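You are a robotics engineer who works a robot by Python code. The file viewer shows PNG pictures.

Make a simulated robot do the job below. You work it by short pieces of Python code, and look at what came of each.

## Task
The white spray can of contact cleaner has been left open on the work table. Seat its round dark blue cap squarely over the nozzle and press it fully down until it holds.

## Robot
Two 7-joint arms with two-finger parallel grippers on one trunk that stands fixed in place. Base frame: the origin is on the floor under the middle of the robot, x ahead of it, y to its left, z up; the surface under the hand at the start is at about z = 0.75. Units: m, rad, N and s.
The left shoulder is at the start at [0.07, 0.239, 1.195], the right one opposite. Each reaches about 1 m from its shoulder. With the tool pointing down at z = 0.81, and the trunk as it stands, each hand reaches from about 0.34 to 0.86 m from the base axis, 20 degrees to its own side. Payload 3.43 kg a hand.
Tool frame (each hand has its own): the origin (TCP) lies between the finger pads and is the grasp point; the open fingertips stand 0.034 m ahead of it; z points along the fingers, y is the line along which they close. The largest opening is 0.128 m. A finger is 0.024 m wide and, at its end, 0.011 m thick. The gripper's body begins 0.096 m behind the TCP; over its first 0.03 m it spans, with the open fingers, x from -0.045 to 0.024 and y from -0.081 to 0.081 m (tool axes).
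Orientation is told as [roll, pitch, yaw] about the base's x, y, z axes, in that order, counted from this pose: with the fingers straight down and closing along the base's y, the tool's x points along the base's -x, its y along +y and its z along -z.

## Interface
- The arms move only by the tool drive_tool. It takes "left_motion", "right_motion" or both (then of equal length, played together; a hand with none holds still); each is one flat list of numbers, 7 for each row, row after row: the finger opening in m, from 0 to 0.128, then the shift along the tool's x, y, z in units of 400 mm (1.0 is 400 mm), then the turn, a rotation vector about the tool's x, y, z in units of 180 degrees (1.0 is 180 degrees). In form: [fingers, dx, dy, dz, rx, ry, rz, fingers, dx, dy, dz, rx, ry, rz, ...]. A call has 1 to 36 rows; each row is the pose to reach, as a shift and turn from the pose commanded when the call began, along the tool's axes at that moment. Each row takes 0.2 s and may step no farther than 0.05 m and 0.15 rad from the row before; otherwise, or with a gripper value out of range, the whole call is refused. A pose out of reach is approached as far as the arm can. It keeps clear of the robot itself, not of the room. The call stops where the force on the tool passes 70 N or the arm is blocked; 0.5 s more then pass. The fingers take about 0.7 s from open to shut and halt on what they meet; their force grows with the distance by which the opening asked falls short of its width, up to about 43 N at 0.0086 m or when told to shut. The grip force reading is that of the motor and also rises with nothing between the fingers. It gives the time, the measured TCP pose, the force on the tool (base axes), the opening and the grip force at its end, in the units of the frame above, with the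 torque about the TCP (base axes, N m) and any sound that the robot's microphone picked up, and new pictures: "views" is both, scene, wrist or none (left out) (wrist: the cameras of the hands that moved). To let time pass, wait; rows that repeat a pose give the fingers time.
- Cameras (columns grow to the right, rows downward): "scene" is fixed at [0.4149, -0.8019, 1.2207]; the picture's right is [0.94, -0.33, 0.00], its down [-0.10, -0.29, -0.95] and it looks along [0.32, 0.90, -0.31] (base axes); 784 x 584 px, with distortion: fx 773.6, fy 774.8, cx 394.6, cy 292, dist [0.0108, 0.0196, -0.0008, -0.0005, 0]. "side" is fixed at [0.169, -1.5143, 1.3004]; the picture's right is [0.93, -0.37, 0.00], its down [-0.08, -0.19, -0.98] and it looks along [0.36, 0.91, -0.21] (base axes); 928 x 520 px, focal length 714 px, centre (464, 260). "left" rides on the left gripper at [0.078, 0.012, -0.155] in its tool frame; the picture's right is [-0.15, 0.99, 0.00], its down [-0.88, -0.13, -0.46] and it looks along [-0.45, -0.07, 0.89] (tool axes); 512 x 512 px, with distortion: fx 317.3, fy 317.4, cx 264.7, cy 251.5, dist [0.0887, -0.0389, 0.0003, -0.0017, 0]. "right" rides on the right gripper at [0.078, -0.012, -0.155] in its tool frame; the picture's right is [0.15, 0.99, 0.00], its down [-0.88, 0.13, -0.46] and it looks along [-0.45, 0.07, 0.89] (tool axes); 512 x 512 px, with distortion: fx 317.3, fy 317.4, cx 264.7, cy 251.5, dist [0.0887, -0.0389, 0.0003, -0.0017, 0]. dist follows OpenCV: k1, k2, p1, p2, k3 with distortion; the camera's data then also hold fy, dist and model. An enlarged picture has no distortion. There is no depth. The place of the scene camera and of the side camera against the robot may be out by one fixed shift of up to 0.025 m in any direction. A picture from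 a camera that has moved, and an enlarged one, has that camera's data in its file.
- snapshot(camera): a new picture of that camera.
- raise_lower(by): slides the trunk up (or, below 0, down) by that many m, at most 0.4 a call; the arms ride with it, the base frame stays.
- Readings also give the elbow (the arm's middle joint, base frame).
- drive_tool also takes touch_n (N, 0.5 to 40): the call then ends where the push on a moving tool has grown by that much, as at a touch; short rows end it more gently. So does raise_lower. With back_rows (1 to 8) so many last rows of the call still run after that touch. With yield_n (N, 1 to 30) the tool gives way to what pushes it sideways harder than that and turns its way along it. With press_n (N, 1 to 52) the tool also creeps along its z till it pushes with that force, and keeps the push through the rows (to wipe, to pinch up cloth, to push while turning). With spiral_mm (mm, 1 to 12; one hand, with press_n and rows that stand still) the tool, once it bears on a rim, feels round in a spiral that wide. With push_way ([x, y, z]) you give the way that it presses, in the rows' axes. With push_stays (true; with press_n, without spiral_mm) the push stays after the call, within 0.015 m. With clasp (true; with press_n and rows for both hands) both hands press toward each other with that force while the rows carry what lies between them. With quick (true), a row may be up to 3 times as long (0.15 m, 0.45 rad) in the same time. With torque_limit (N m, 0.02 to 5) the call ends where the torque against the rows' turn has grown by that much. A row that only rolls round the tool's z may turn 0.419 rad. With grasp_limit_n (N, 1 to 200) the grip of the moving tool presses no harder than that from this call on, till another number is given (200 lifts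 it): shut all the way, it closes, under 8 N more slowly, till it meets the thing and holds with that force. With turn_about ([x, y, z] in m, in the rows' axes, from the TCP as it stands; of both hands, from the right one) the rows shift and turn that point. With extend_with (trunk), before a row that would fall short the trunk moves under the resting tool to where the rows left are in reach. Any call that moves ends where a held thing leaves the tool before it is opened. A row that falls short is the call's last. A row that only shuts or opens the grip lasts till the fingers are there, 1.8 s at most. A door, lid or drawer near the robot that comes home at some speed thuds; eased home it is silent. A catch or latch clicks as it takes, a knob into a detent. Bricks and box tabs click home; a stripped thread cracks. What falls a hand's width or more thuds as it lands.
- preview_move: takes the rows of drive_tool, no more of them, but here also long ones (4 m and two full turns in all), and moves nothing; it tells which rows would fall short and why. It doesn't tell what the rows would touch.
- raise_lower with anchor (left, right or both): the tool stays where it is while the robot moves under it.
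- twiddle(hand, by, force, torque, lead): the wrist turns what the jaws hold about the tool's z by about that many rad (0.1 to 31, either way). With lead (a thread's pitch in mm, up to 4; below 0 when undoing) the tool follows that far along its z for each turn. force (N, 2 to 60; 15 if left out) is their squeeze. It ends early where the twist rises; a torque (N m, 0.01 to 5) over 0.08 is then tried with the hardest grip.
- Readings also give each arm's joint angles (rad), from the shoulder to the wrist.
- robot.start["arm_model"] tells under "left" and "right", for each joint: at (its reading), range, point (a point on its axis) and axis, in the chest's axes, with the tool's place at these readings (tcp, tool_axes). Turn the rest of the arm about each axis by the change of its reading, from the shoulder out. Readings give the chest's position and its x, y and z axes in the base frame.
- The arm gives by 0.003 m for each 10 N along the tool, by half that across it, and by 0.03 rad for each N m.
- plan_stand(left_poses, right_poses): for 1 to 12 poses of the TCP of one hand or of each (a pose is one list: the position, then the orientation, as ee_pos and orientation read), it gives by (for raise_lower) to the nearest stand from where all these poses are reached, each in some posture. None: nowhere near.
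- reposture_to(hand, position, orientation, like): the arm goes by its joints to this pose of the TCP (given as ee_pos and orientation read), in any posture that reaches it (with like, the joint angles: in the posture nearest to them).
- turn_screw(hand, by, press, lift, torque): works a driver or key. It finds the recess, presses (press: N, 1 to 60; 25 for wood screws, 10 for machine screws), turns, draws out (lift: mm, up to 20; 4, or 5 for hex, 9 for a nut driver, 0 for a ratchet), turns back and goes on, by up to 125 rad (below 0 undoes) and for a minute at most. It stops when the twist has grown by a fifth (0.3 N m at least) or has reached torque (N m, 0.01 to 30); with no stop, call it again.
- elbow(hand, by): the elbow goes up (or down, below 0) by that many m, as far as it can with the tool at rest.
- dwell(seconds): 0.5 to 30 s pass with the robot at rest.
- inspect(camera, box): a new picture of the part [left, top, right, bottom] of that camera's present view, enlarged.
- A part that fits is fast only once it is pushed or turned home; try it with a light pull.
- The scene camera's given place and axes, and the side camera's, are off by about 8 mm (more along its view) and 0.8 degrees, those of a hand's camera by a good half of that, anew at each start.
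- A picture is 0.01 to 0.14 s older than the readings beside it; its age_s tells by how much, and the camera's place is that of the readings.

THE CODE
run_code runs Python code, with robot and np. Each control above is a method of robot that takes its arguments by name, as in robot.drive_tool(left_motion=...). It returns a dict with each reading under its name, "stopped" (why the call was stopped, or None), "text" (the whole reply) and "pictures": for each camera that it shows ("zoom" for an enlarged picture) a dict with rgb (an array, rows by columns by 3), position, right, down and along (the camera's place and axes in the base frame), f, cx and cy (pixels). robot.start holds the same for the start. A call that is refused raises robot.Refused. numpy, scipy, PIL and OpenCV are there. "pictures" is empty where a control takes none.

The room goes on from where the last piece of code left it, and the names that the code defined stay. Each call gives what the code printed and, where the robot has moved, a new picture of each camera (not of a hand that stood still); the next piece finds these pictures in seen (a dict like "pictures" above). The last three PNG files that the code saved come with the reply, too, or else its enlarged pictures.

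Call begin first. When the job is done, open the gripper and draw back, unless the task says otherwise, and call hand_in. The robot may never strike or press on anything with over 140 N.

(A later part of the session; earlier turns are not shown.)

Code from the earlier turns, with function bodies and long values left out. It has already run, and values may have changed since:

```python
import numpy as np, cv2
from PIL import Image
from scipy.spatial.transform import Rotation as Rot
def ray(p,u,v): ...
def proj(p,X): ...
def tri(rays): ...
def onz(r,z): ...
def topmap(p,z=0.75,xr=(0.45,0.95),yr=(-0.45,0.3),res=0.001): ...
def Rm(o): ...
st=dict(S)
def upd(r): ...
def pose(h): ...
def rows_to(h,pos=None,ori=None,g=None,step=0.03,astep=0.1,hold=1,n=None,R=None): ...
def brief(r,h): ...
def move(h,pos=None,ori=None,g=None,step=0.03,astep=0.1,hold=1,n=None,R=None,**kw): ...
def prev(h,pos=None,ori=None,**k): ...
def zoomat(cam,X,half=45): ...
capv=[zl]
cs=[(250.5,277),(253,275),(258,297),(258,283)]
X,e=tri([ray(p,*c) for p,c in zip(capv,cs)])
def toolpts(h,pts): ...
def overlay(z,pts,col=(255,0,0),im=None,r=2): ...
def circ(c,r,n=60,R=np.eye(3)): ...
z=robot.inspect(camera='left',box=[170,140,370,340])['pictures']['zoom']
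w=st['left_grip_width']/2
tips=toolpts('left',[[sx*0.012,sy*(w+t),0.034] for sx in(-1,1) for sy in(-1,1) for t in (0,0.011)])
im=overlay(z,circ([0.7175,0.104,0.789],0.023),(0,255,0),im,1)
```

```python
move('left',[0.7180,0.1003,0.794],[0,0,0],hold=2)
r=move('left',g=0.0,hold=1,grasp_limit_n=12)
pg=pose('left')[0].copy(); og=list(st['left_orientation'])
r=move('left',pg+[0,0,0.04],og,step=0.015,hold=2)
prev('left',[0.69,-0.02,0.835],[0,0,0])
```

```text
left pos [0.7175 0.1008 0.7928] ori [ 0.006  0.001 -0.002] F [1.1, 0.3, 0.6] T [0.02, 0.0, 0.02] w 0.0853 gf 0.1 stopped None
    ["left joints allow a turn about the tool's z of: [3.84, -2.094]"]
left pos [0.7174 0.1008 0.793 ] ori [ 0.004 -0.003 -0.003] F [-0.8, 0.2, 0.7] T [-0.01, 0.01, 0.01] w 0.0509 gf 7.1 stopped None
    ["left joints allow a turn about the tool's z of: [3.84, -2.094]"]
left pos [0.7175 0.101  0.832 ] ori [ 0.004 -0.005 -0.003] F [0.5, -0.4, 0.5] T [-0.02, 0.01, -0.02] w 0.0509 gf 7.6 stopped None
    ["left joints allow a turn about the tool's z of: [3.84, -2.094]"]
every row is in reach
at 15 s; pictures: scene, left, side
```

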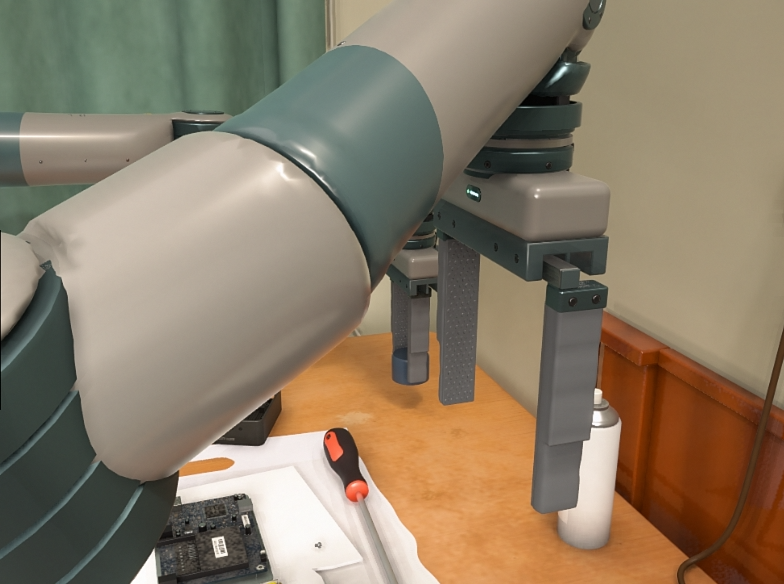

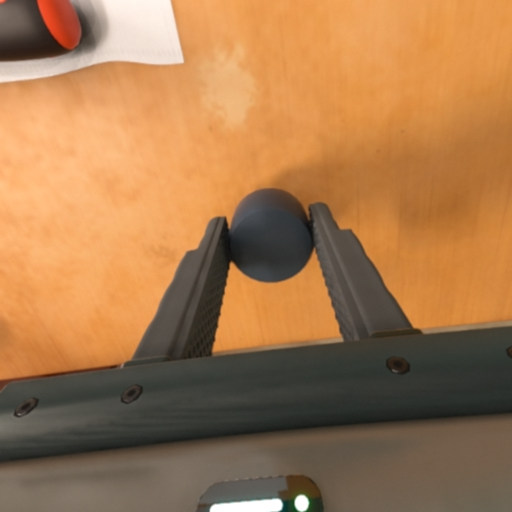

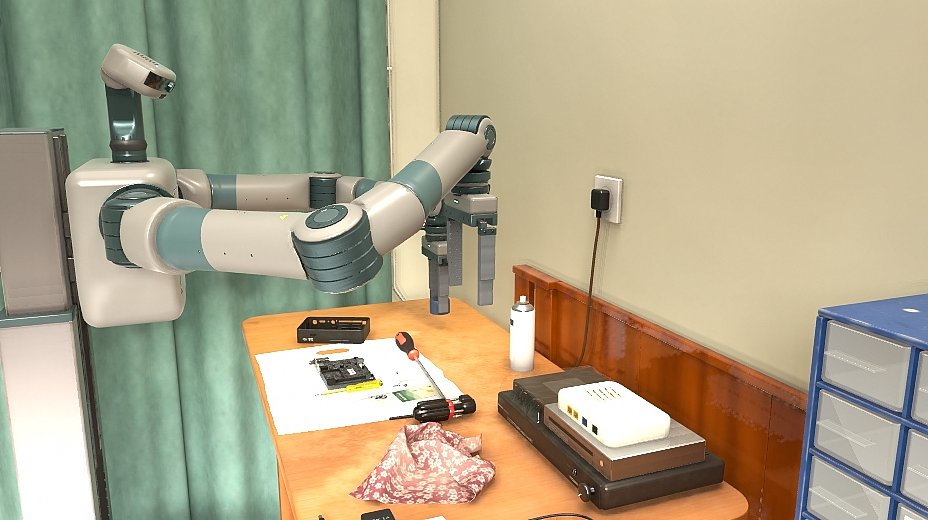

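```python
r=move('left',[0.685,-0.03,0.832],og,step=0.025,hold=2)
r=move('left',[0.685,-0.03,0.802],og,step=0.015,hold=2)
r=move('left',[0.685,-0.03,0.789],og,step=0.002,hold=1,touch_n=3)
```

```text
left pos [ 0.6854 -0.0301  0.8327] ori [-0.001  0.001 -0.003] F [0.3, -0.2, 0.2] T [-0.02, -0.01, -0.01] w 0.0509 gf 7.7 stopped None
    ["left joints allow a turn about the tool's z of: [4.014, -1.92]"]
left pos [ 0.685  -0.0302  0.8013] ori [ 0.01   0.001 -0.001] F [0.8, 0.0, -0.4] T [0.01, -0.01, 0.02] w 0.0509 gf 7.1 stopped None
    ["left joints allow a turn about the tool's z of: [4.014, -1.92]"]
left pos [ 0.6844 -0.0296  0.7923] ori [ 0.008 -0.001 -0.001] F [0.0, 0.2, 0.5] T [0.0, -0.02, 0.01] w 0.0509 gf 7.1 stopped stopped in row 8 (left hand): the force on the tool changed by as much as was asked; the commanded pose now lies on the row's line, as far along as the tool got
    ["left joints allow a turn about the tool's z of: [4.014, -1.92]", "stopped in row 8 (left hand): the force on the tool changed by as much as was asked; the commanded pose now lies on the row's line, as far along as the tool got"]
at 20 s; pictures: scene, left, side
```

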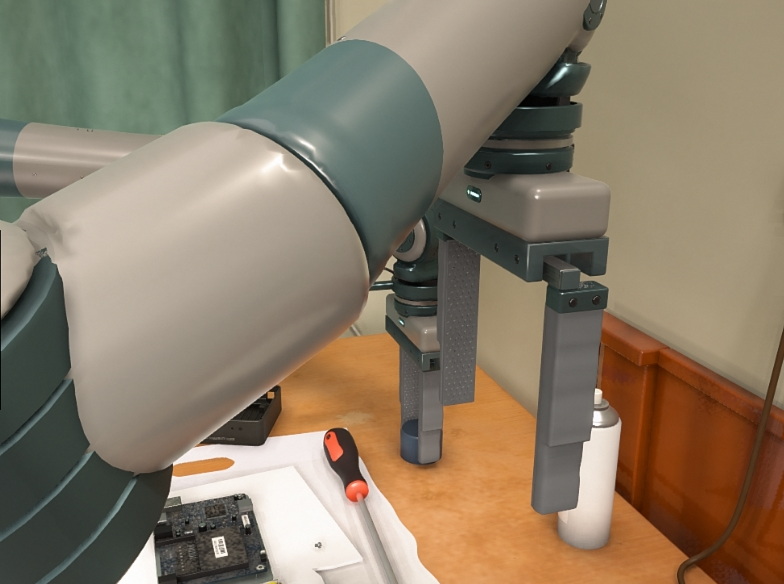

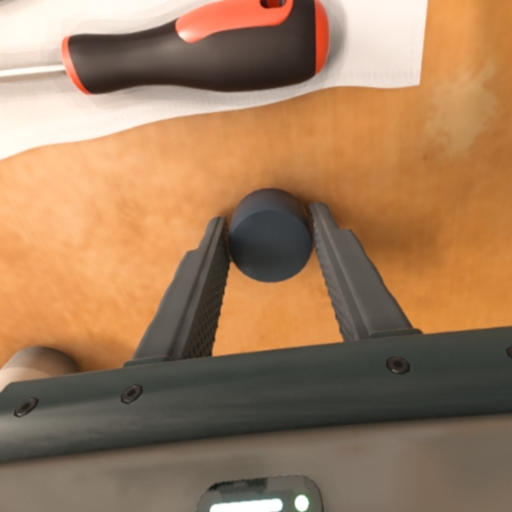

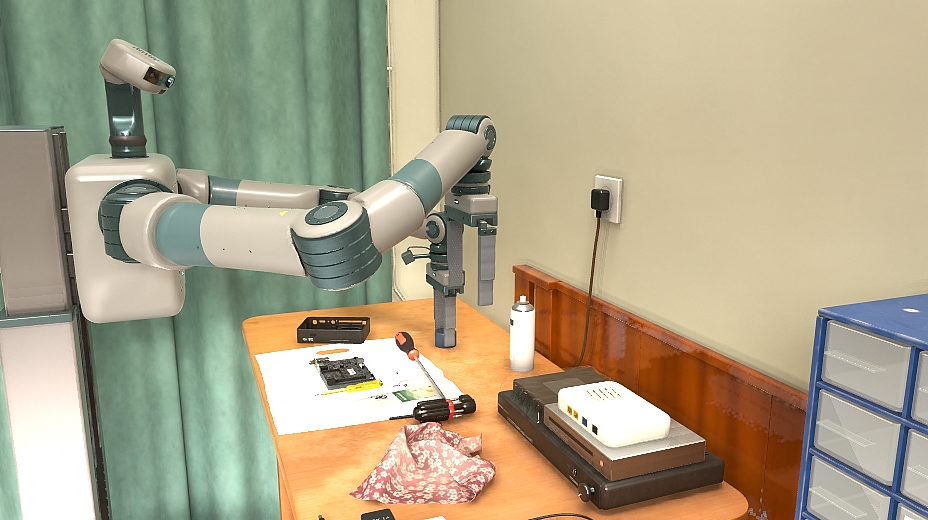

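```python
r=move('left',g=0.085,hold=2)
p=pose('left')[0]
r=move('left',p+[0,0,0.09],[0,0,0],step=0.02,hold=1)
r=move('left',[0.60,0.28,0.98],[0,0,0],step=0.035,hold=1)
prev('right',[0.76,-0.223,1.02],[0,0,0])
```

```text
left pos [ 0.6845 -0.03    0.7921] ori [ 0.008  0.001 -0.001] F [0.2, 0.2, -0.1] T [-0.01, -0.02, 0.03] w 0.0845 gf 0.0 stopped None
    ["left joints allow a turn about the tool's z of: [4.014, -1.92]"]
left pos [ 0.6839 -0.0304  0.8825] ori [-0.002  0.    -0.001] F [0.1, 0.6, 0.4] T [0.02, -0.01, 0.0] w 0.0845 gf 0.0 stopped None
    ["left joints allow a turn about the tool's z of: [4.014, -1.92]"]
left pos [0.6012 0.2785 0.9787] ori [ 0.002 -0.001 -0.003] F [-1.1, 0.9, -0.5] T [0.0, -0.04, 0.0] w 0.0845 gf 0.3 stopped None
    ["left joints allow a turn about the tool's z of: [3.84, -2.094]", 'the left forearm leant on something, up to 53 N']
every row is in reach
at 26 s; pictures: scene, right, left, side
```

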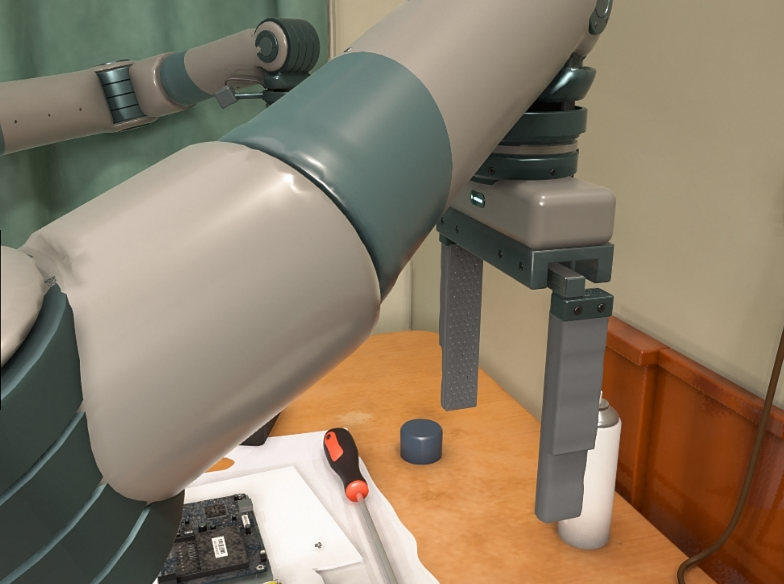

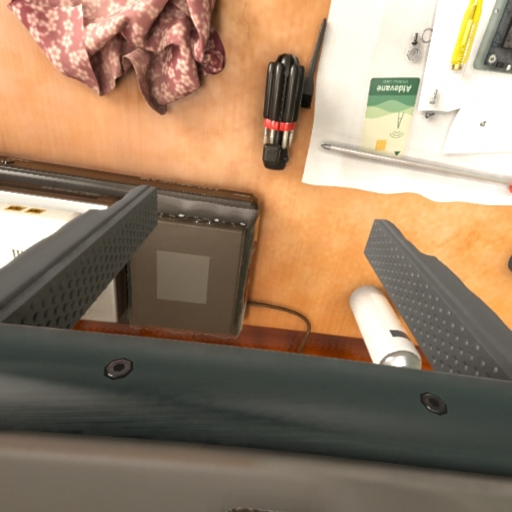

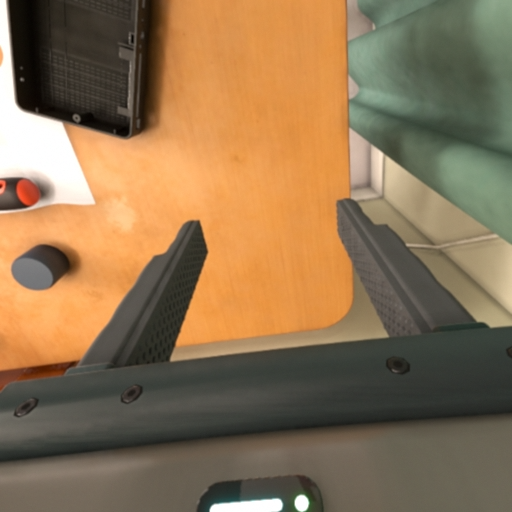

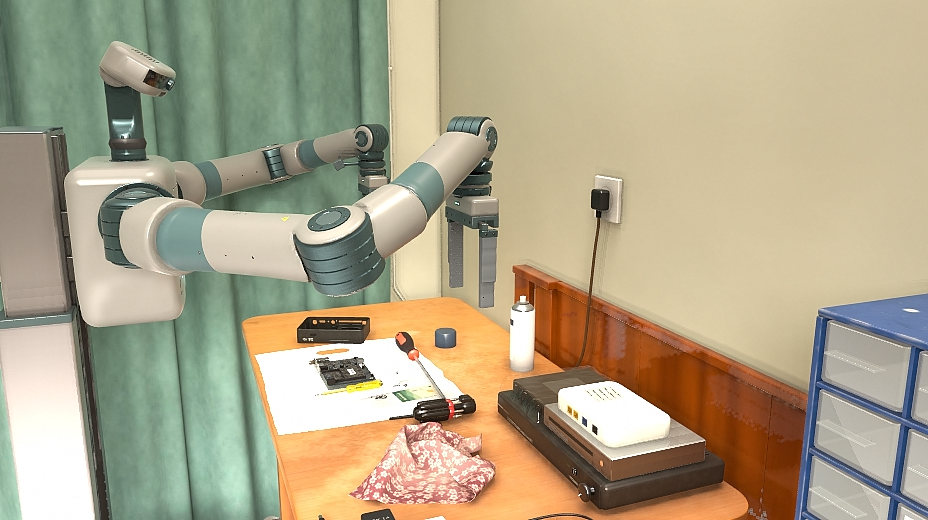

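```python
print(r['text'])
# where is the curtain? triangulate its features
pl=seen['left']
print(onz(ray(pl,350,100),0.75),onz(ray(pl,350,290),0.75))
robot.inspect(camera='side',box=[150,100,420,250])
robot.inspect(camera='scene',box=[0,0,330,200])
```

```text
clock: 25.9
left_ee_pos: [0.6012, 0.2785, 0.9787]
left_orientation: [0.002, -0.001, -0.003]
left_wrist_force: [-1.1, 0.9, -0.5]
left_torque: [0.0, -0.04, 0.0]
left_grip_width: 0.0845
left_finger_force: 0.3
left_joint angles: [1.66, 0.838, -1.388, 1.77, 1.681, -1.796, 0.948]
left_elbow: [0.3781, 0.5347, 1.1348]
right_ee_pos: [0.5951, -0.415, 1.0081]
right_orientation: [0.007, 0.001, -0.001]
right_wrist_force: [-1.3, -0.4, -0.4]
right_torque: [0.0, -0.01, 0.0]
right_grip_width: 0.1282
right_finger_force: 0.1
right_joint angles: [1.578, 0.981, -1.164, 1.669, -1.527, 1.981, -2.443]
right_elbow: [0.3351, -0.5781, 1.1152]
left joints allow a turn about the tool's z of: [3.84, -2.094]
the left forearm leant on something, up to 53 N
trunk travel left (down, up): [-0.581, 0.359]
chest position: [0.0042, -0.0107, 1.1007]
chest axes: [[1.0, -0.0009, -0.0043], [0.0009, 1.0, 0.0096], [0.0043, -0.0096, 0.9999]]
[0.5504117  0.38005511 0.75      ] [0.79743838 0.37384601 0.75      ]
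at 28 s; pictures: 082_zoom.png, 083_zoom.png
```

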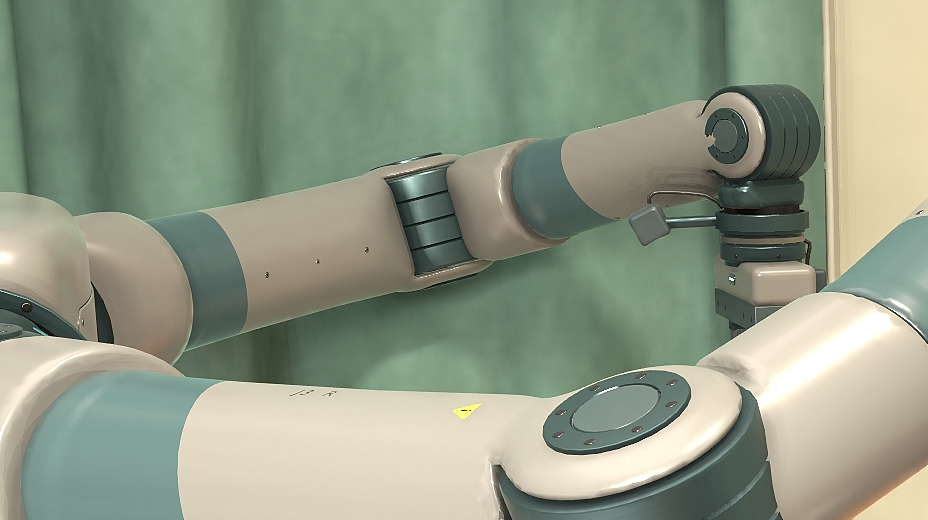

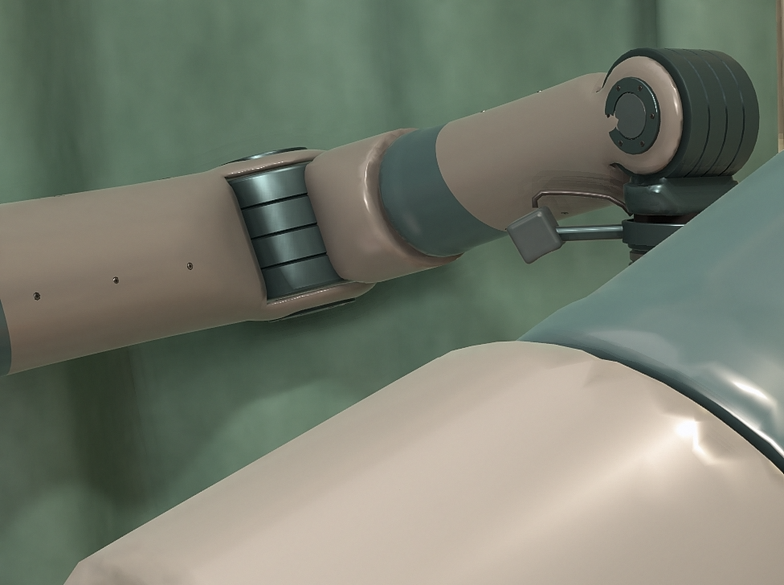

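```python
r=move('left',[0.62,0.17,0.97],[0,0,0],step=0.04,hold=1)
print(r['text'])
```

```text
left pos [0.6206 0.1729 0.971 ] ori [-0.002 -0.002 -0.002] F [0.9, 0.2, -0.7] T [0.02, -0.01, -0.01] w 0.0845 gf 0.1 stopped None
    ["left joints allow a turn about the tool's z of: [4.014, -1.92]", 'the left forearm leant on something, up to 57 N']
clock: 29.8
left_ee_pos: [0.6206, 0.1729, 0.971]
left_orientation: [-0.002, -0.002, -0.002]
left_wrist_force: [0.9, 0.2, -0.7]
left_torque: [0.02, -0.01, -0.01]
left_grip_width: 0.0845
left_finger_force: 0.1
left_joint angles: [1.662, 0.6, -1.41, 1.695, 1.669, -1.766, 1.108]
left_elbow: [0.4403, 0.4554, 1.1358]
right_ee_pos: [0.5956, -0.4107, 1.012]
right_orientation: [0.003, 0.002, 0.0]
right_wrist_force: [0.6, 0.2, 0.4]
right_torque: [0.01, -0.03, -0.01]
right_grip_width: 0.1282
right_finger_force: 0.0
right_joint angles: [1.574, 0.986, -1.162, 1.663, -1.529, 1.979, -2.454]
right_elbow: [0.3301, -0.5817, 1.1146]
left joints allow a turn about the tool's z of: [4.014, -1.92]
the left forearm leant on something, up to 57 N
trunk travel left (down, up): [-0.581, 0.359]
chest position: [0.0054, -0.0008, 1.1006]
chest axes: [[1.0, 0.0, -0.0043], [0.0, 1.0, 0.0008], [0.0043, -0.0008, 1.0]]
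at 30 s; pictures: scene, right, left, side
```

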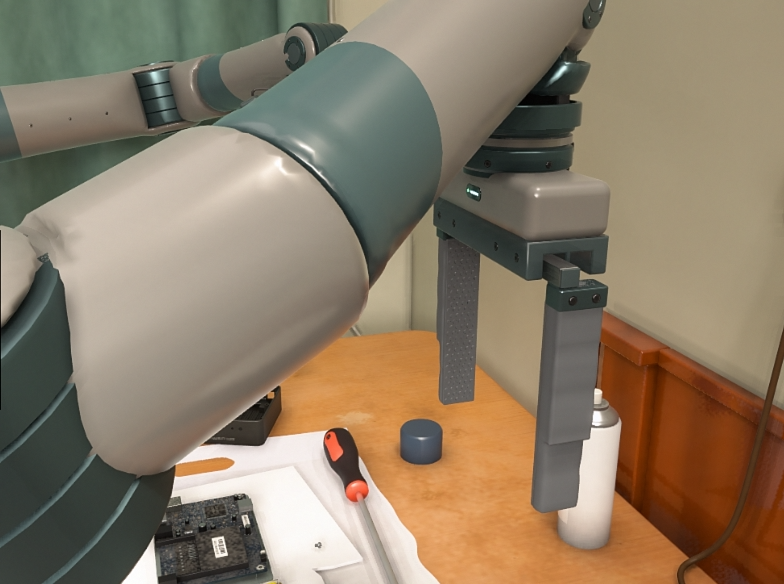

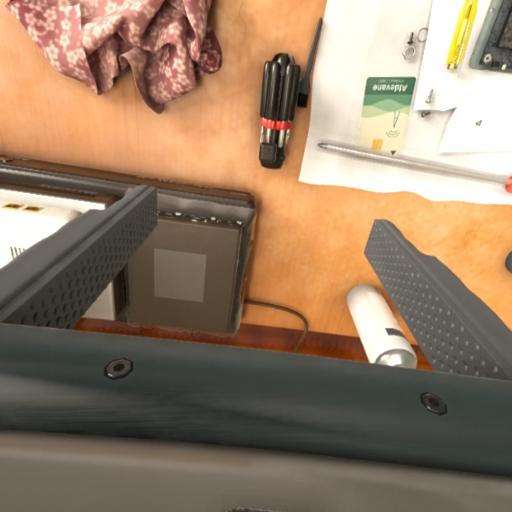

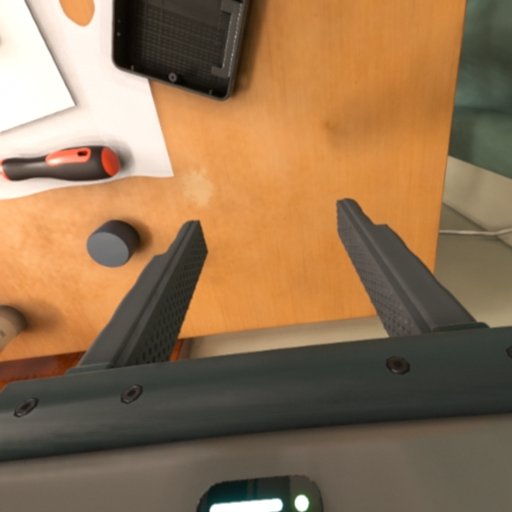

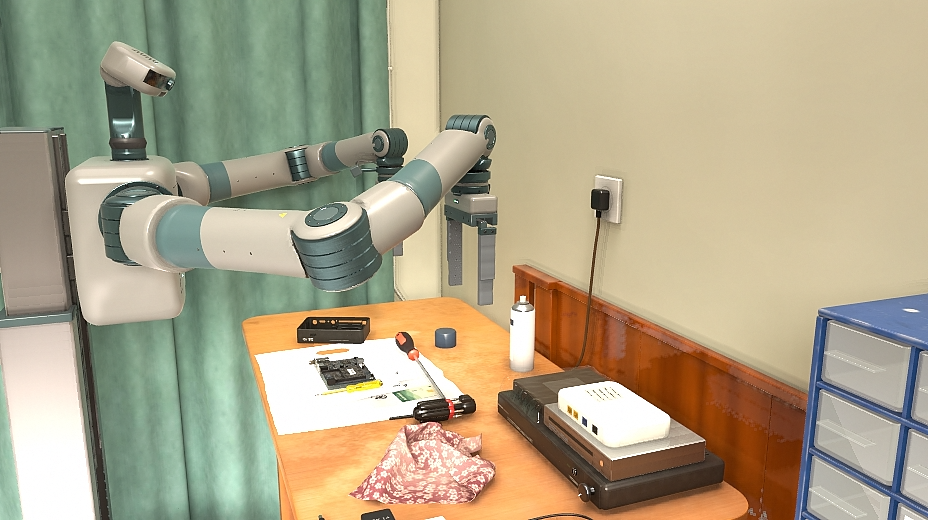

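```python
r=upd(robot.dwell(seconds=0.5)); print([l for l in r['text'].split('\n') if 'leant' in l])
# wall plug from side camera, for assumed wall distances
o,d=ray(seen['side'],600,200)
for x in (0.86,0.88,0.90,0.92): print(x,np.round(o+d*(x-o[0])/d[0],3))
r=move('right',[0.70,-0.223,1.02],[0,0,0],step=0.03,hold=2); print(r['right_elbow'])
NZ=np.array([0.7867,-0.2226,0.906])
views=[]
def grab(h,X,half):
    z=zoomat(h,X,half); z['tool']=pose(h); return z
views.append(grab('right',NZ-[0,0,0.02],45))
```

```text
[]
0.86 [ 0.86  -0.421  1.138]
0.88 [ 0.88  -0.39   1.134]
0.9 [ 0.9   -0.358  1.129]
0.92 [ 0.92  -0.326  1.124]
right pos [ 0.6976 -0.2245  1.0182] ori [-0.002 -0.002  0.   ] F [-0.1, 0.1, 0.3] T [-0.01, 0.0, -0.03] w 0.1282 gf 0.0 stopped None
    ["right joints allow a turn about the tool's z of: [5.411, -0.524]"]
[0.4408, -0.4388, 1.1791]
at 34 s; pictures: scene, right, side, 089_zoom.png
```

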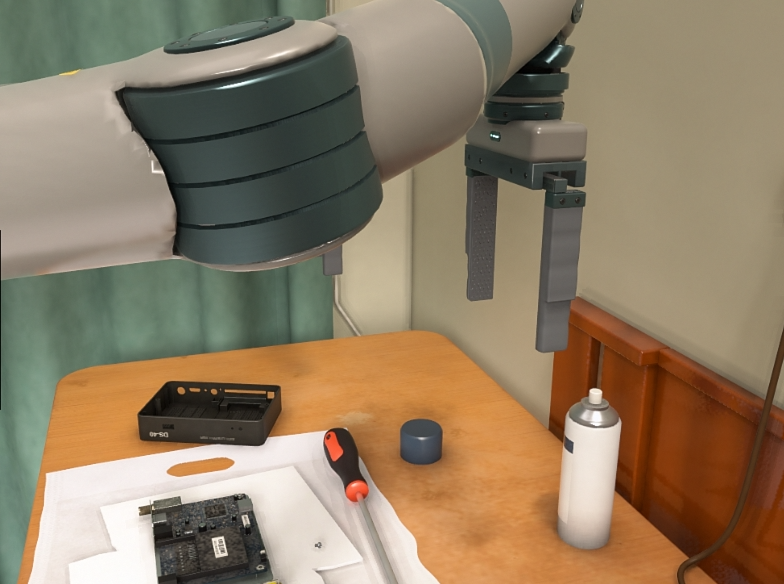

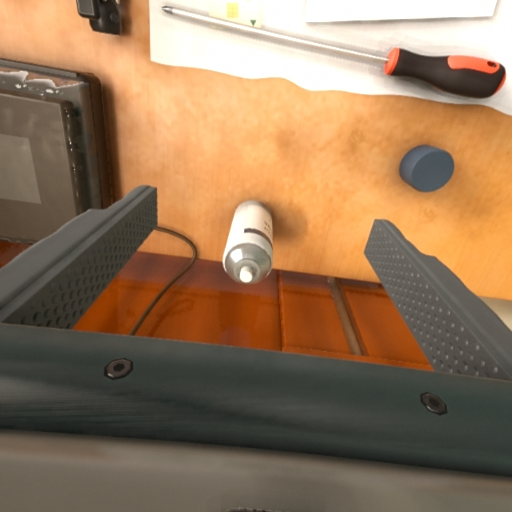

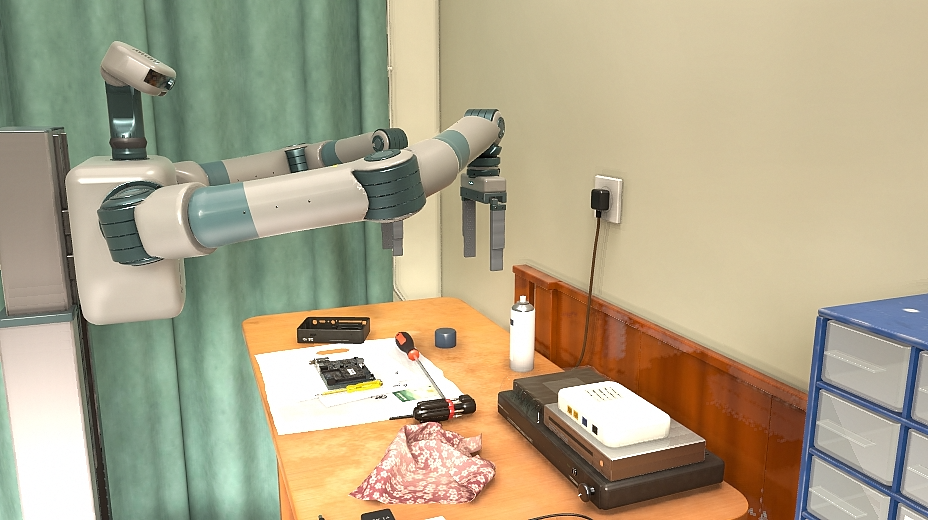

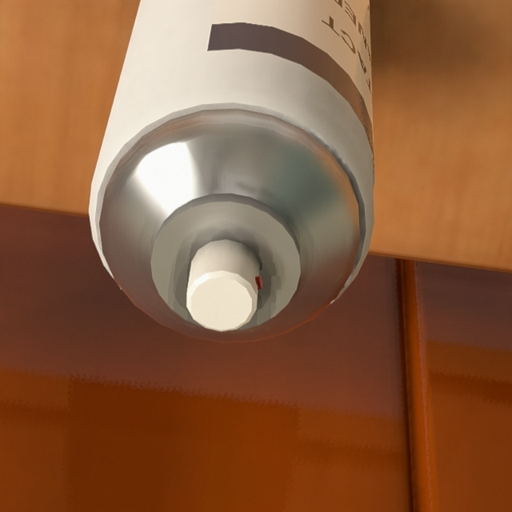

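```python
o,d=ray(seen['side'],513,266); print('post top',o+d*(0.875-o[0])/d[0])
r=move('right',[0.787,-0.223,0.975],[0,0,0],step=0.02,hold=2); print(r['right_elbow'])
views.append(grab('right',NZ-[0,0,0.015],55))
r=move('right',[0.755,-0.19,0.975],[0,0,-0.7],step=0.02,hold=2); print(r['right_elbow'])
views.append(grab('right',NZ-[0,0,0.015],55))
r=move('right',[0.755,-0.19,0.975],[0,0,-1.57],step=0.02,hold=2); print(r['right_elbow'])
views.append(grab('right',NZ-[0,0,0.015],55))
```

```text
post top [ 0.875      -0.03344671  0.93605534]
right pos [ 0.788  -0.2201  0.9746] ori [-0.002  0.     0.001] F [0.4, -0.5, 0.6] T [0.0, 0.0, -0.01] w 0.1282 gf 0.0 stopped None
    ["right joints allow a turn about the tool's z of: [5.585, -0.349]"]
[0.4791, -0.3592, 1.1588]
right pos [ 0.7544 -0.1905  0.9769] ori [-0.004  0.002 -0.701] F [0.4, 0.0, -0.1] T [0.03, 0.05, -0.02] w 0.1282 gf 0.0 stopped None
    ["right joints allow a turn about the tool's z of: [4.712, -1.222]"]
[0.4726, -0.3781, 1.1596]
right pos [ 0.755  -0.1896  0.9753] ori [-1.00e-03  6.00e-03 -1.57e+00] F [0.5, 0.2, 0.9] T [-0.01, 0.02, 0.01] w 0.1282 gf 0.1 stopped None
    ["right joints allow a turn about the tool's z of: [3.84, -2.094]"]
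[0.4734, -0.3778, 1.1623]
at 40 s; pictures: scene, right, side, 093_zoom.png, 096_zoom.png, 099_zoom.png
```

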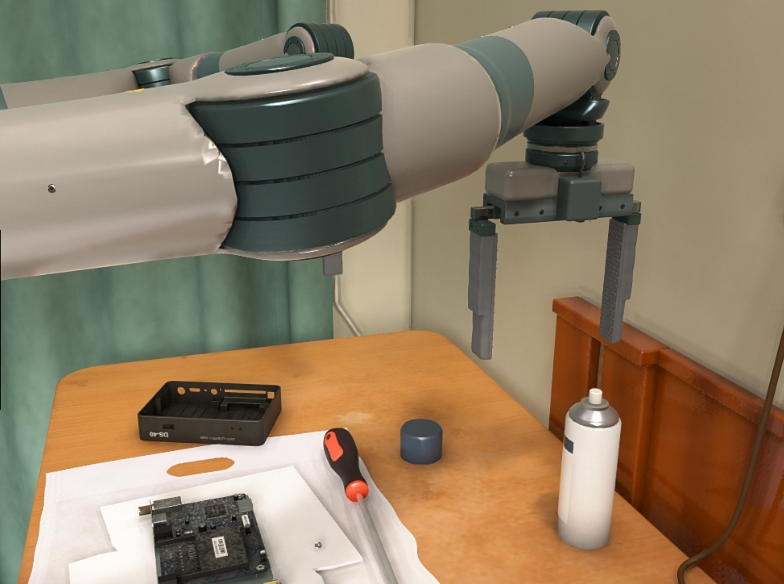

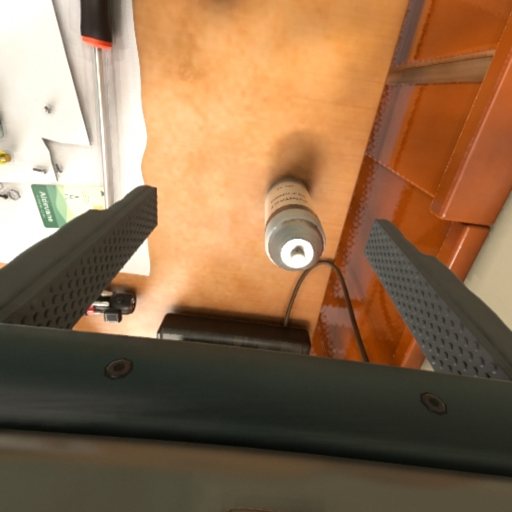

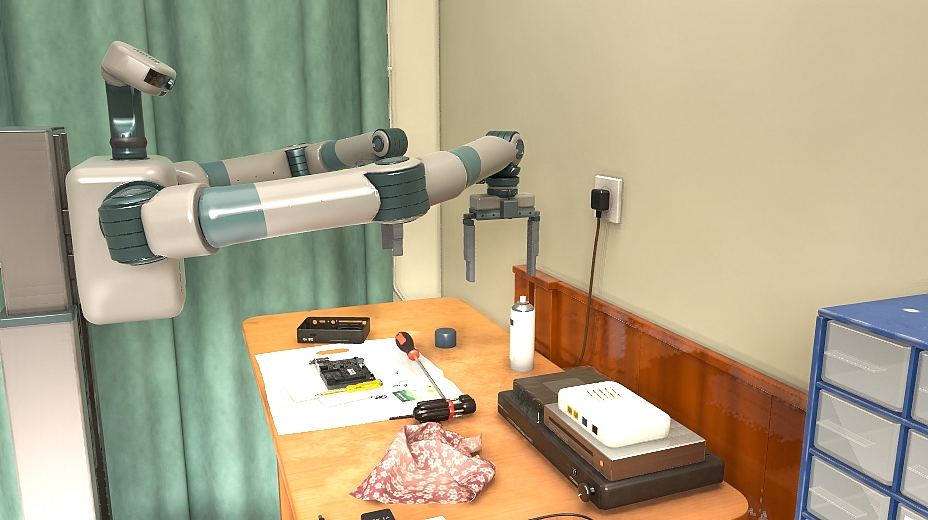

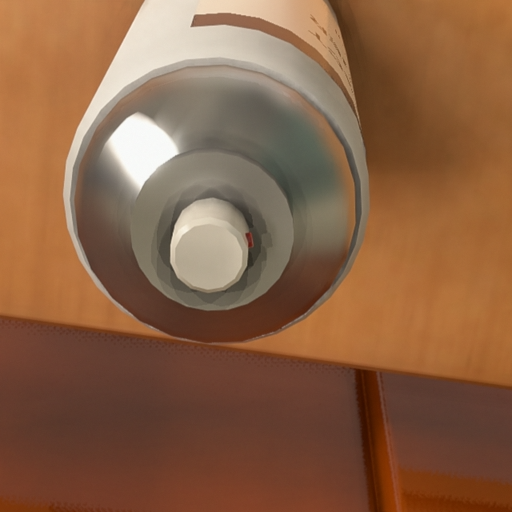

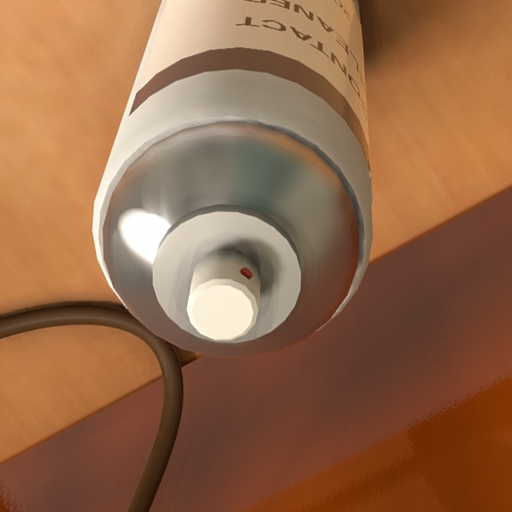

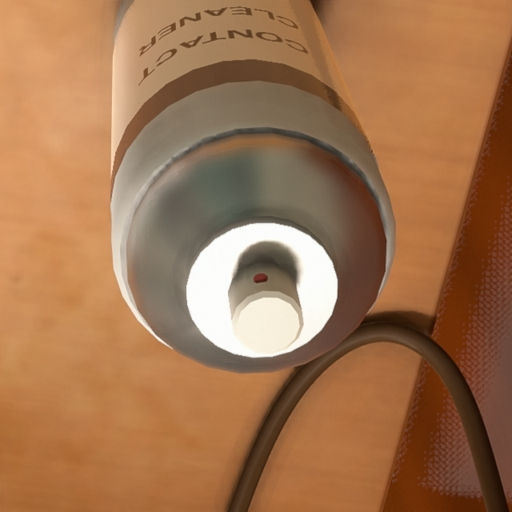

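```python
CP=np.array([0.6845,-0.030,0.789])
cviews=[]
r=move('right',[0.69,-0.10,0.975],[0,0,-1.57],step=0.03,hold=0)
r=move('right',[0.685,-0.055,0.87],[0,0,-1.57],step=0.025,hold=2); print(r['right_elbow'])
cviews.append(grab('right',CP,60))
r=move('right',[0.66,-0.05,0.87],[0,0,-0.75],step=0.025,hold=2); print(r['right_elbow'])
cviews.append(grab('right',CP,60))
r=move('right',[0.6845,-0.03,0.85],[0,0,0],step=0.025,hold=2); print(r['right_elbow'])
cviews.append(grab('right',CP,60))
```

```text
right pos [ 0.6895 -0.0989  0.974 ] ori [ 0.007 -0.002 -1.57 ] F [0.5, 0.2, -0.4] T [0.01, -0.02, 0.02] w 0.1282 gf 0.0 stopped None
    ["right joints allow a turn about the tool's z of: [3.665, -2.269]"]
right pos [ 0.6859 -0.0568  0.8714] ori [-6.000e-03 -1.000e-03 -1.567e+00] F [-0.1, -0.1, -0.5] T [-0.01, 0.04, 0.01] w 0.1282 gf 0.2 stopped None
    ["right joints allow a turn about the tool's z of: [3.491, -2.443]"]
[0.4873, -0.3343, 1.105]
right pos [ 0.6593 -0.0484  0.869 ] ori [-0.003 -0.002 -0.755] F [0.1, -0.7, -1.1] T [-0.02, -0.03, 0.0] w 0.1282 gf 0.1 stopped None
    ["right joints allow a turn about the tool's z of: [4.189, -1.745]"]
[0.4862, -0.3419, 1.1094]
right pos [ 0.6841 -0.0297  0.8515] ori [ 0.    -0.007  0.006] F [-0.2, 0.4, -0.9] T [0.01, 0.01, 0.0] w 0.1282 gf 0.1 stopped None
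    ["right joints allow a turn about the tool's z of: [5.061, -0.873]"]
[0.4951, -0.3115, 1.0994]
at 48 s; pictures: scene, right, side, 104_zoom.png, 107_zoom.png, 110_zoom.png
```

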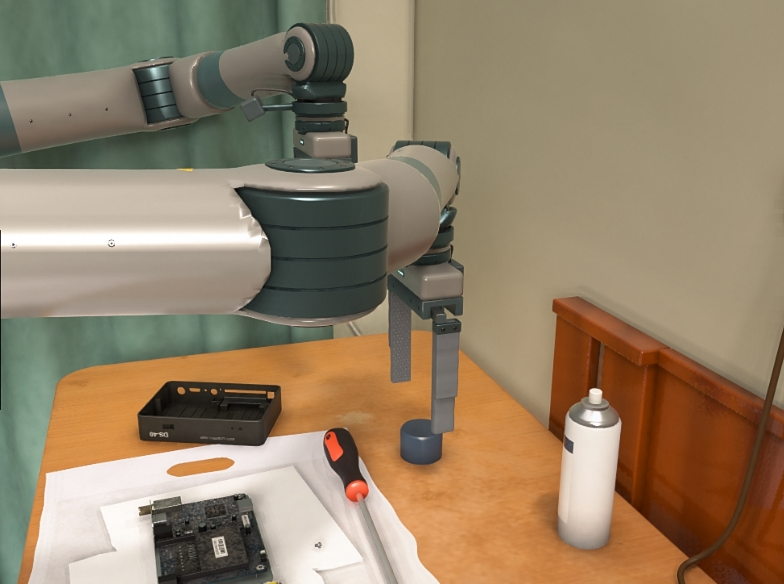

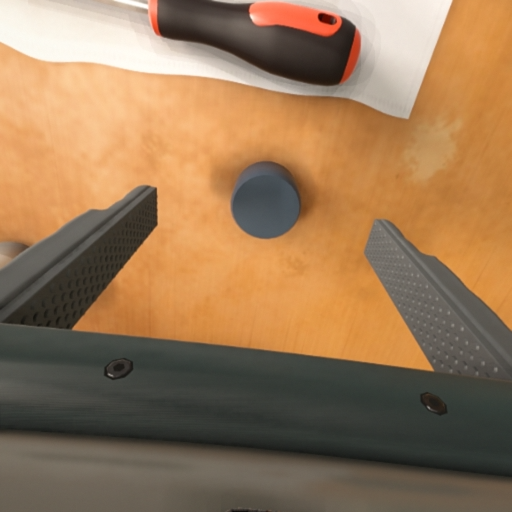

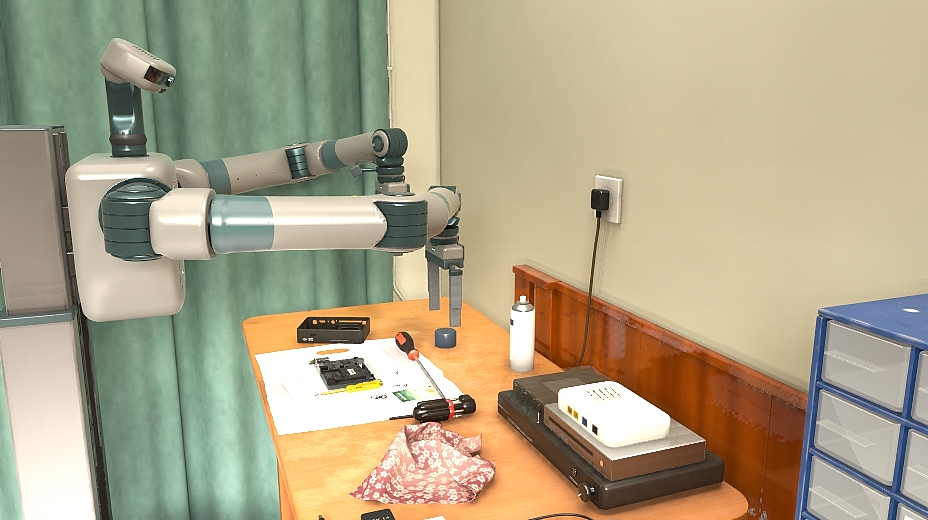

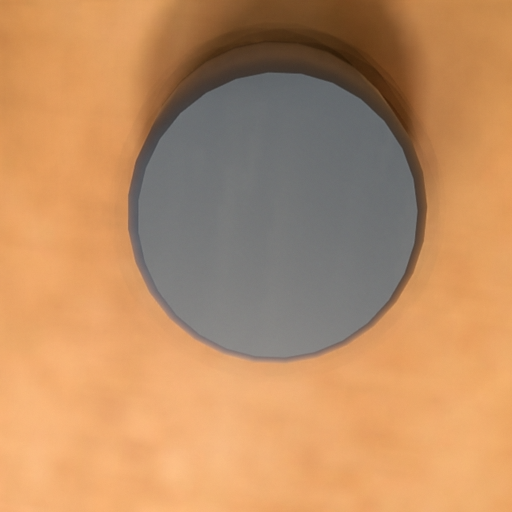

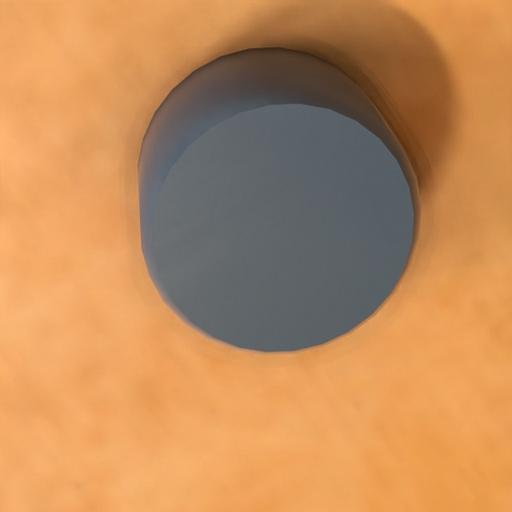

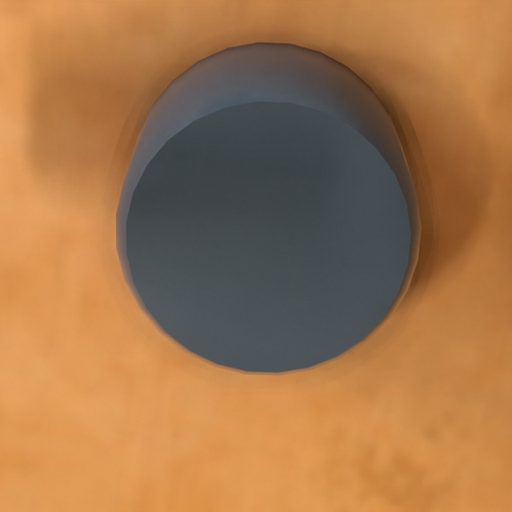

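```python
from scipy.optimize import least_squares
def corr(z,x):
    # apply mount correction (tool frame) to a picture that carries its tool pose
    p,R=z['tool']; dR=R@Rot.from_rotvec(x[3:6]).as_matrix()@R.T
    q=dict(z); q['position']=np.array(z['position'])+R@x[:3]
    for k in('right','down','along'): q[k]=dR@np.array(z[k])
    return q
def bbox(z,c,r):
    uv=proj(z,circ(c,r,120)); return np.array([uv[:,0].min(),uv[:,0].max(),uv[:,1].min(),uv[:,1].max()])
noz=[(221.5,301),(209,256),(222,312),(268,325)]
disk=[(151,301,201,329),(131,293,151,309),(153,301,211,343),(187,338,223,357)]
capb=[(139,417,72,357),(153,414,103,349),(127,412,101,370)]
def res(x):
    out=[]
    cx,cy,zn,zd,rd,px,py,pz,pr=x[6:]
    for z,n,b in zip(views,noz,disk):
        q=corr(z,x); out+=list((proj(q,[cx,cy,zn])[0]-n)/2); out+=list((bbox(q,[cx,cy,zd],rd)-b)/2)
    for z,b in zip(cviews,capb):
        out+=list((bbox(corr(z,x),[px,py,pz],pr)-b)/2)
    out+=list(x[:3]/0.003)+list(x[3:6]/0.008)
    return np.array(out)
x0=np.r_[np.zeros(6),0.7867,-0.2226,0.906,0.893,0.013,0.6845,-0.03,0.789,0.023]
sol=least_squares(res,x0,x_scale=0.001); X=sol.x
print(np.round(X,4)); print(np.round(sol.fun,1))
cov=np.linalg.inv(sol.jac.T@sol.jac); print(np.round(np.sqrt(np.diag(cov)),4))
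z=robot.inspect(camera='right',box=[125,90,395,360])['pictures']['zoom']; z['tool']=pose('right')
w=st['right_grip_width']/2
tips=toolpts('right',[[sx*0.012,sy*(w),0.034] for sx in(-1,1) for sy in(-1,1)])
im=overlay(z,tips,r=1); im=overlay(corr(z,X),tips,(0,255,0),im,1)
Image.fromarray(im).resize((1024,1024)).save('o.png')
```

```text
[-5.400e-03  9.000e-04  1.000e-04 -2.400e-03  5.000e-04  2.280e-02
  7.856e-01 -2.308e-01  9.134e-01  9.014e-01  1.310e-02  6.872e-01
 -2.890e-02  7.896e-01  2.360e-02]
[ 0.3  0.3 -0.2 -0.4 -0.6 -0.1  0.5  0.5 -0.   0.6  0.6  0.7 -0.  -1.2
 -0.7 -0.5 -0.8 -1.1  0.9  0.4  0.5 -0.   0.9  0.5 -0.2  0.  -0.4 -0.7
 -0.3 -0.5  0.3  0.7  0.3 -0.3 -0.2  0.3 -1.8  0.3  0.  -0.3  0.1  2.9]
[0.0008 0.0011 0.003  0.0051 0.0041 0.0032 0.0002 0.0002 0.0033 0.0034
 0.0001 0.0003 0.0002 0.0034 0.0002]
at 48 s; pictures: o.png
```

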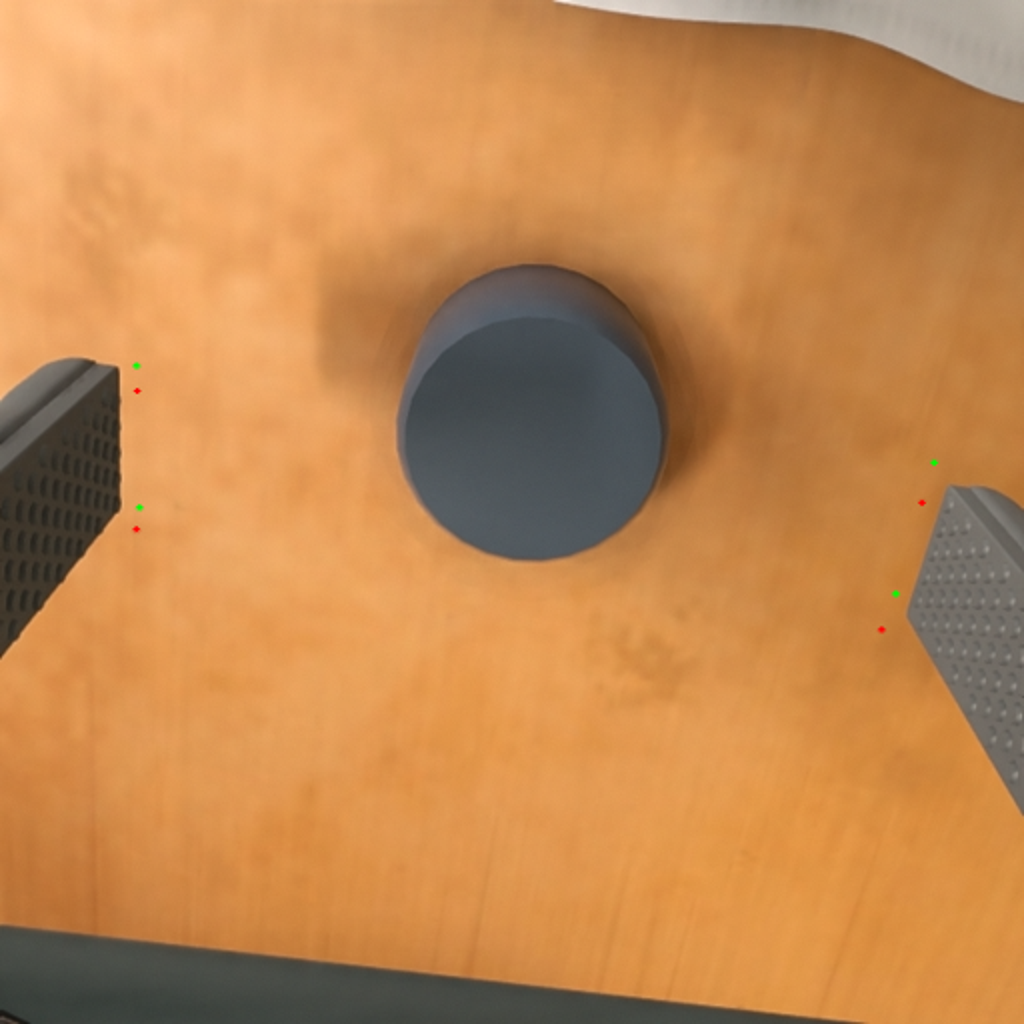

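```python
zf=z; wf=w
tipobs=np.array([(120,510),(907,615),(119,366),(951,487)])/2.0   # order: sx=-1:(sy=-1,+1), sx=+1
print(np.round(proj(zf,tips)*2))
def res2(x,useF=True):
    out=[]
    cx,cy,zn,zd,rd,px,py,pz,pr,dw,fw,dyaw=x[6:]
    xx=x[:6].copy()
    def cq(z):
        q=corr(z,xx)
        p,R=z['tool']; dR=R@Rot.from_rotvec([0,0,dyaw]).as_matrix()@R.T
        q['position']=p+dR@(q['position']-p)
        for k in('right','down','along'): q[k]=dR@q[k]
        return q
    for z,n,b in zip(views,noz,disk):
        q=cq(z); out+=list((proj(q,[cx,cy,zn])[0]-n)/2.5); out+=list((bbox(q,[cx,cy,zd],rd)-b)/2.5)
    for z,b in zip(cviews,capb):
        out+=list((bbox(cq(z),[px,py,pz],pr)-b)/2.5)
    p,R=zf['tool']
    t=p+np.array([[sx*fw,sy*(wf+dw),0.034] for sx in(-1,1) for sy in(-1,1)])@R.T
    out+=list(((proj(corr(zf,xx),t)-tipobs)/1.0).ravel())
    out+=list(x[:3]/0.005)+list(x[3:6]/0.008)+[(dw-0.0005)/0.0007,(fw-0.012)/0.001,dyaw/YS]
    return np.array(out)
np.set_printoptions(suppress=True,linewidth=150)
for YS in (1e-5,0.02):
    sol=least_squares(res2,np.r_[X,0.0005,0.012,0],x_scale=0.001); X2=sol.x
    print(np.round(X2,4)); print(np.round(sol.fun,1),sol.cost)
    cov=np.linalg.inv(sol.jac.T@sol.jac); print(np.round(np.sqrt(np.diag(cov)),4))
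```

```text
[[136. 528.]
 [881. 629.]
 [136. 390.]
 [921. 502.]]
[-0.0058  0.0029  0.0064  0.0112  0.0004  0.0092  0.7861 -0.2306  0.9067  0.8947  0.0131  0.6865 -0.0288  0.7846  0.0234  0.0008  0.0117  0.    ]
[-0.8  0.1 -0.7 -1.  -0.6 -0.1  0.8  0.6  0.9  1.3  0.8  0.8 -0.3 -1.5 -0.4 -0.4 -1.2 -1.3  0.6  0.8  0.7  0.4  1.1  0.8  0.1  0.2 -0.2 -0.6 -0.2
 -0.2  1.   1.3  0.7  0.2 -1.1 -0.5 -0.3  0.4  0.3 -0.2 -0.6  1.3 -1.  -1.7 -1.2  0.6  1.3  1.4  0.1  1.1  0.5 -0.3  0. ] 17.74894373931863
[0.0009 0.0008 0.0011 0.0036 0.0047 0.002  0.0002 0.0003 0.0011 0.0012 0.0001 0.0003 0.0002 0.0013 0.0002 0.0004 0.0002 0.    ]
[-0.006  -0.001   0.0062 -0.0035  0.0016 -0.0009  0.7855 -0.2308  0.9073  0.8953  0.013   0.6872 -0.0289  0.7835  0.0236  0.001   0.0117  0.0259]
[ 0.4  0.3  0.  -0.1 -0.5 -0.   0.2  0.2 -0.2  0.2  0.3  0.4  0.1 -0.9 -0.5 -0.3 -0.6 -0.8  0.7  0.4  0.4 -0.   0.8  0.4 -0.2 -0.  -0.3 -0.5 -0.2
 -0.3  0.1  0.6  0.2 -0.3 -0.2  0.2 -0.2 -0.2  0.2  0.4  0.2  0.4 -0.5 -0.6 -1.2 -0.2  1.2 -0.4  0.2 -0.1  0.7 -0.3  1.3] 6.261715731038087
[0.0009 0.0012 0.0011 0.0048 0.0046 0.0029 0.0003 0.0003 0.0011 0.0012 0.0001 0.0004 0.0002 0.0014 0.0002 0.0004 0.0002 0.0054]
at 48 s; pictures: none, as the robot has not moved
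```

```python
def settle(h,pos,ori,tol=0.0005,atol=0.003,tries=3,**kw):
    for i in range(tries):
        p,R=pose(h)
        if np.linalg.norm(p-pos)<tol and np.linalg.norm(Rot.from_matrix(R.T@Rm(ori)).as_rotvec())<atol: break
        r=move(h,pos,ori,hold=2,**kw)
r=move('right',[0.687,-0.0289,0.83],[0,0,0],g=0.08,step=0.015,hold=2)
r=move('right',[0.687,-0.0289,0.794],[0,0,0],step=0.01,hold=2,touch_n=6)
settle('right',np.array([0.687,-0.0289,0.794]),[0,0,0])
zg=grab('right',[0.687,-0.0289,0.775],90)
zs=zoomat('scene',[0.712,-0.04,0.78],50)
```

```text
right pos [ 0.6875 -0.0289  0.8281] ori [ 0.005  0.005 -0.006] F [-0.1, -0.6, -0.3] T [0.02, 0.0, 0.02] w 0.0804 gf 0.1 stopped None
    ["right joints allow a turn about the tool's z of: [5.061, -0.873]"]
right pos [ 0.6871 -0.0303  0.7948] ori [ 0.001 -0.004  0.006] F [0.6, -0.4, 0.5] T [-0.04, 0.02, 0.01] w 0.0804 gf 0.0 stopped None
    ["right joints allow a turn about the tool's z of: [5.061, -0.873]"]
right pos [ 0.686  -0.0294  0.7924] ori [-0.008  0.002 -0.008] F [-0.2, 0.2, -0.4] T [0.03, 0.0, 0.01] w 0.0804 gf 0.0 stopped None
    ["right joints allow a turn about the tool's z of: [5.061, -0.873]"]
right pos [ 0.6874 -0.028   0.7946] ori [ 0.006 -0.001  0.002] F [-0.6, -0.6, -0.2] T [0.0, 0.01, 0.03] w 0.0804 gf 0.0 stopped None
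    ["right joints allow a turn about the tool's z of: [5.061, -0.873]"]
right pos [ 0.688  -0.0276  0.7932] ori [-0.003  0.002  0.003] F [0.0, 1.2, 0.5] T [0.0, 0.01, 0.03] w 0.0804 gf 0.1 stopped None
    ["right joints allow a turn about the tool's z of: [5.061, -0.873]"]
at 53 s; pictures: scene, right, side, 119_zoom.png, 121_zoom.png
```

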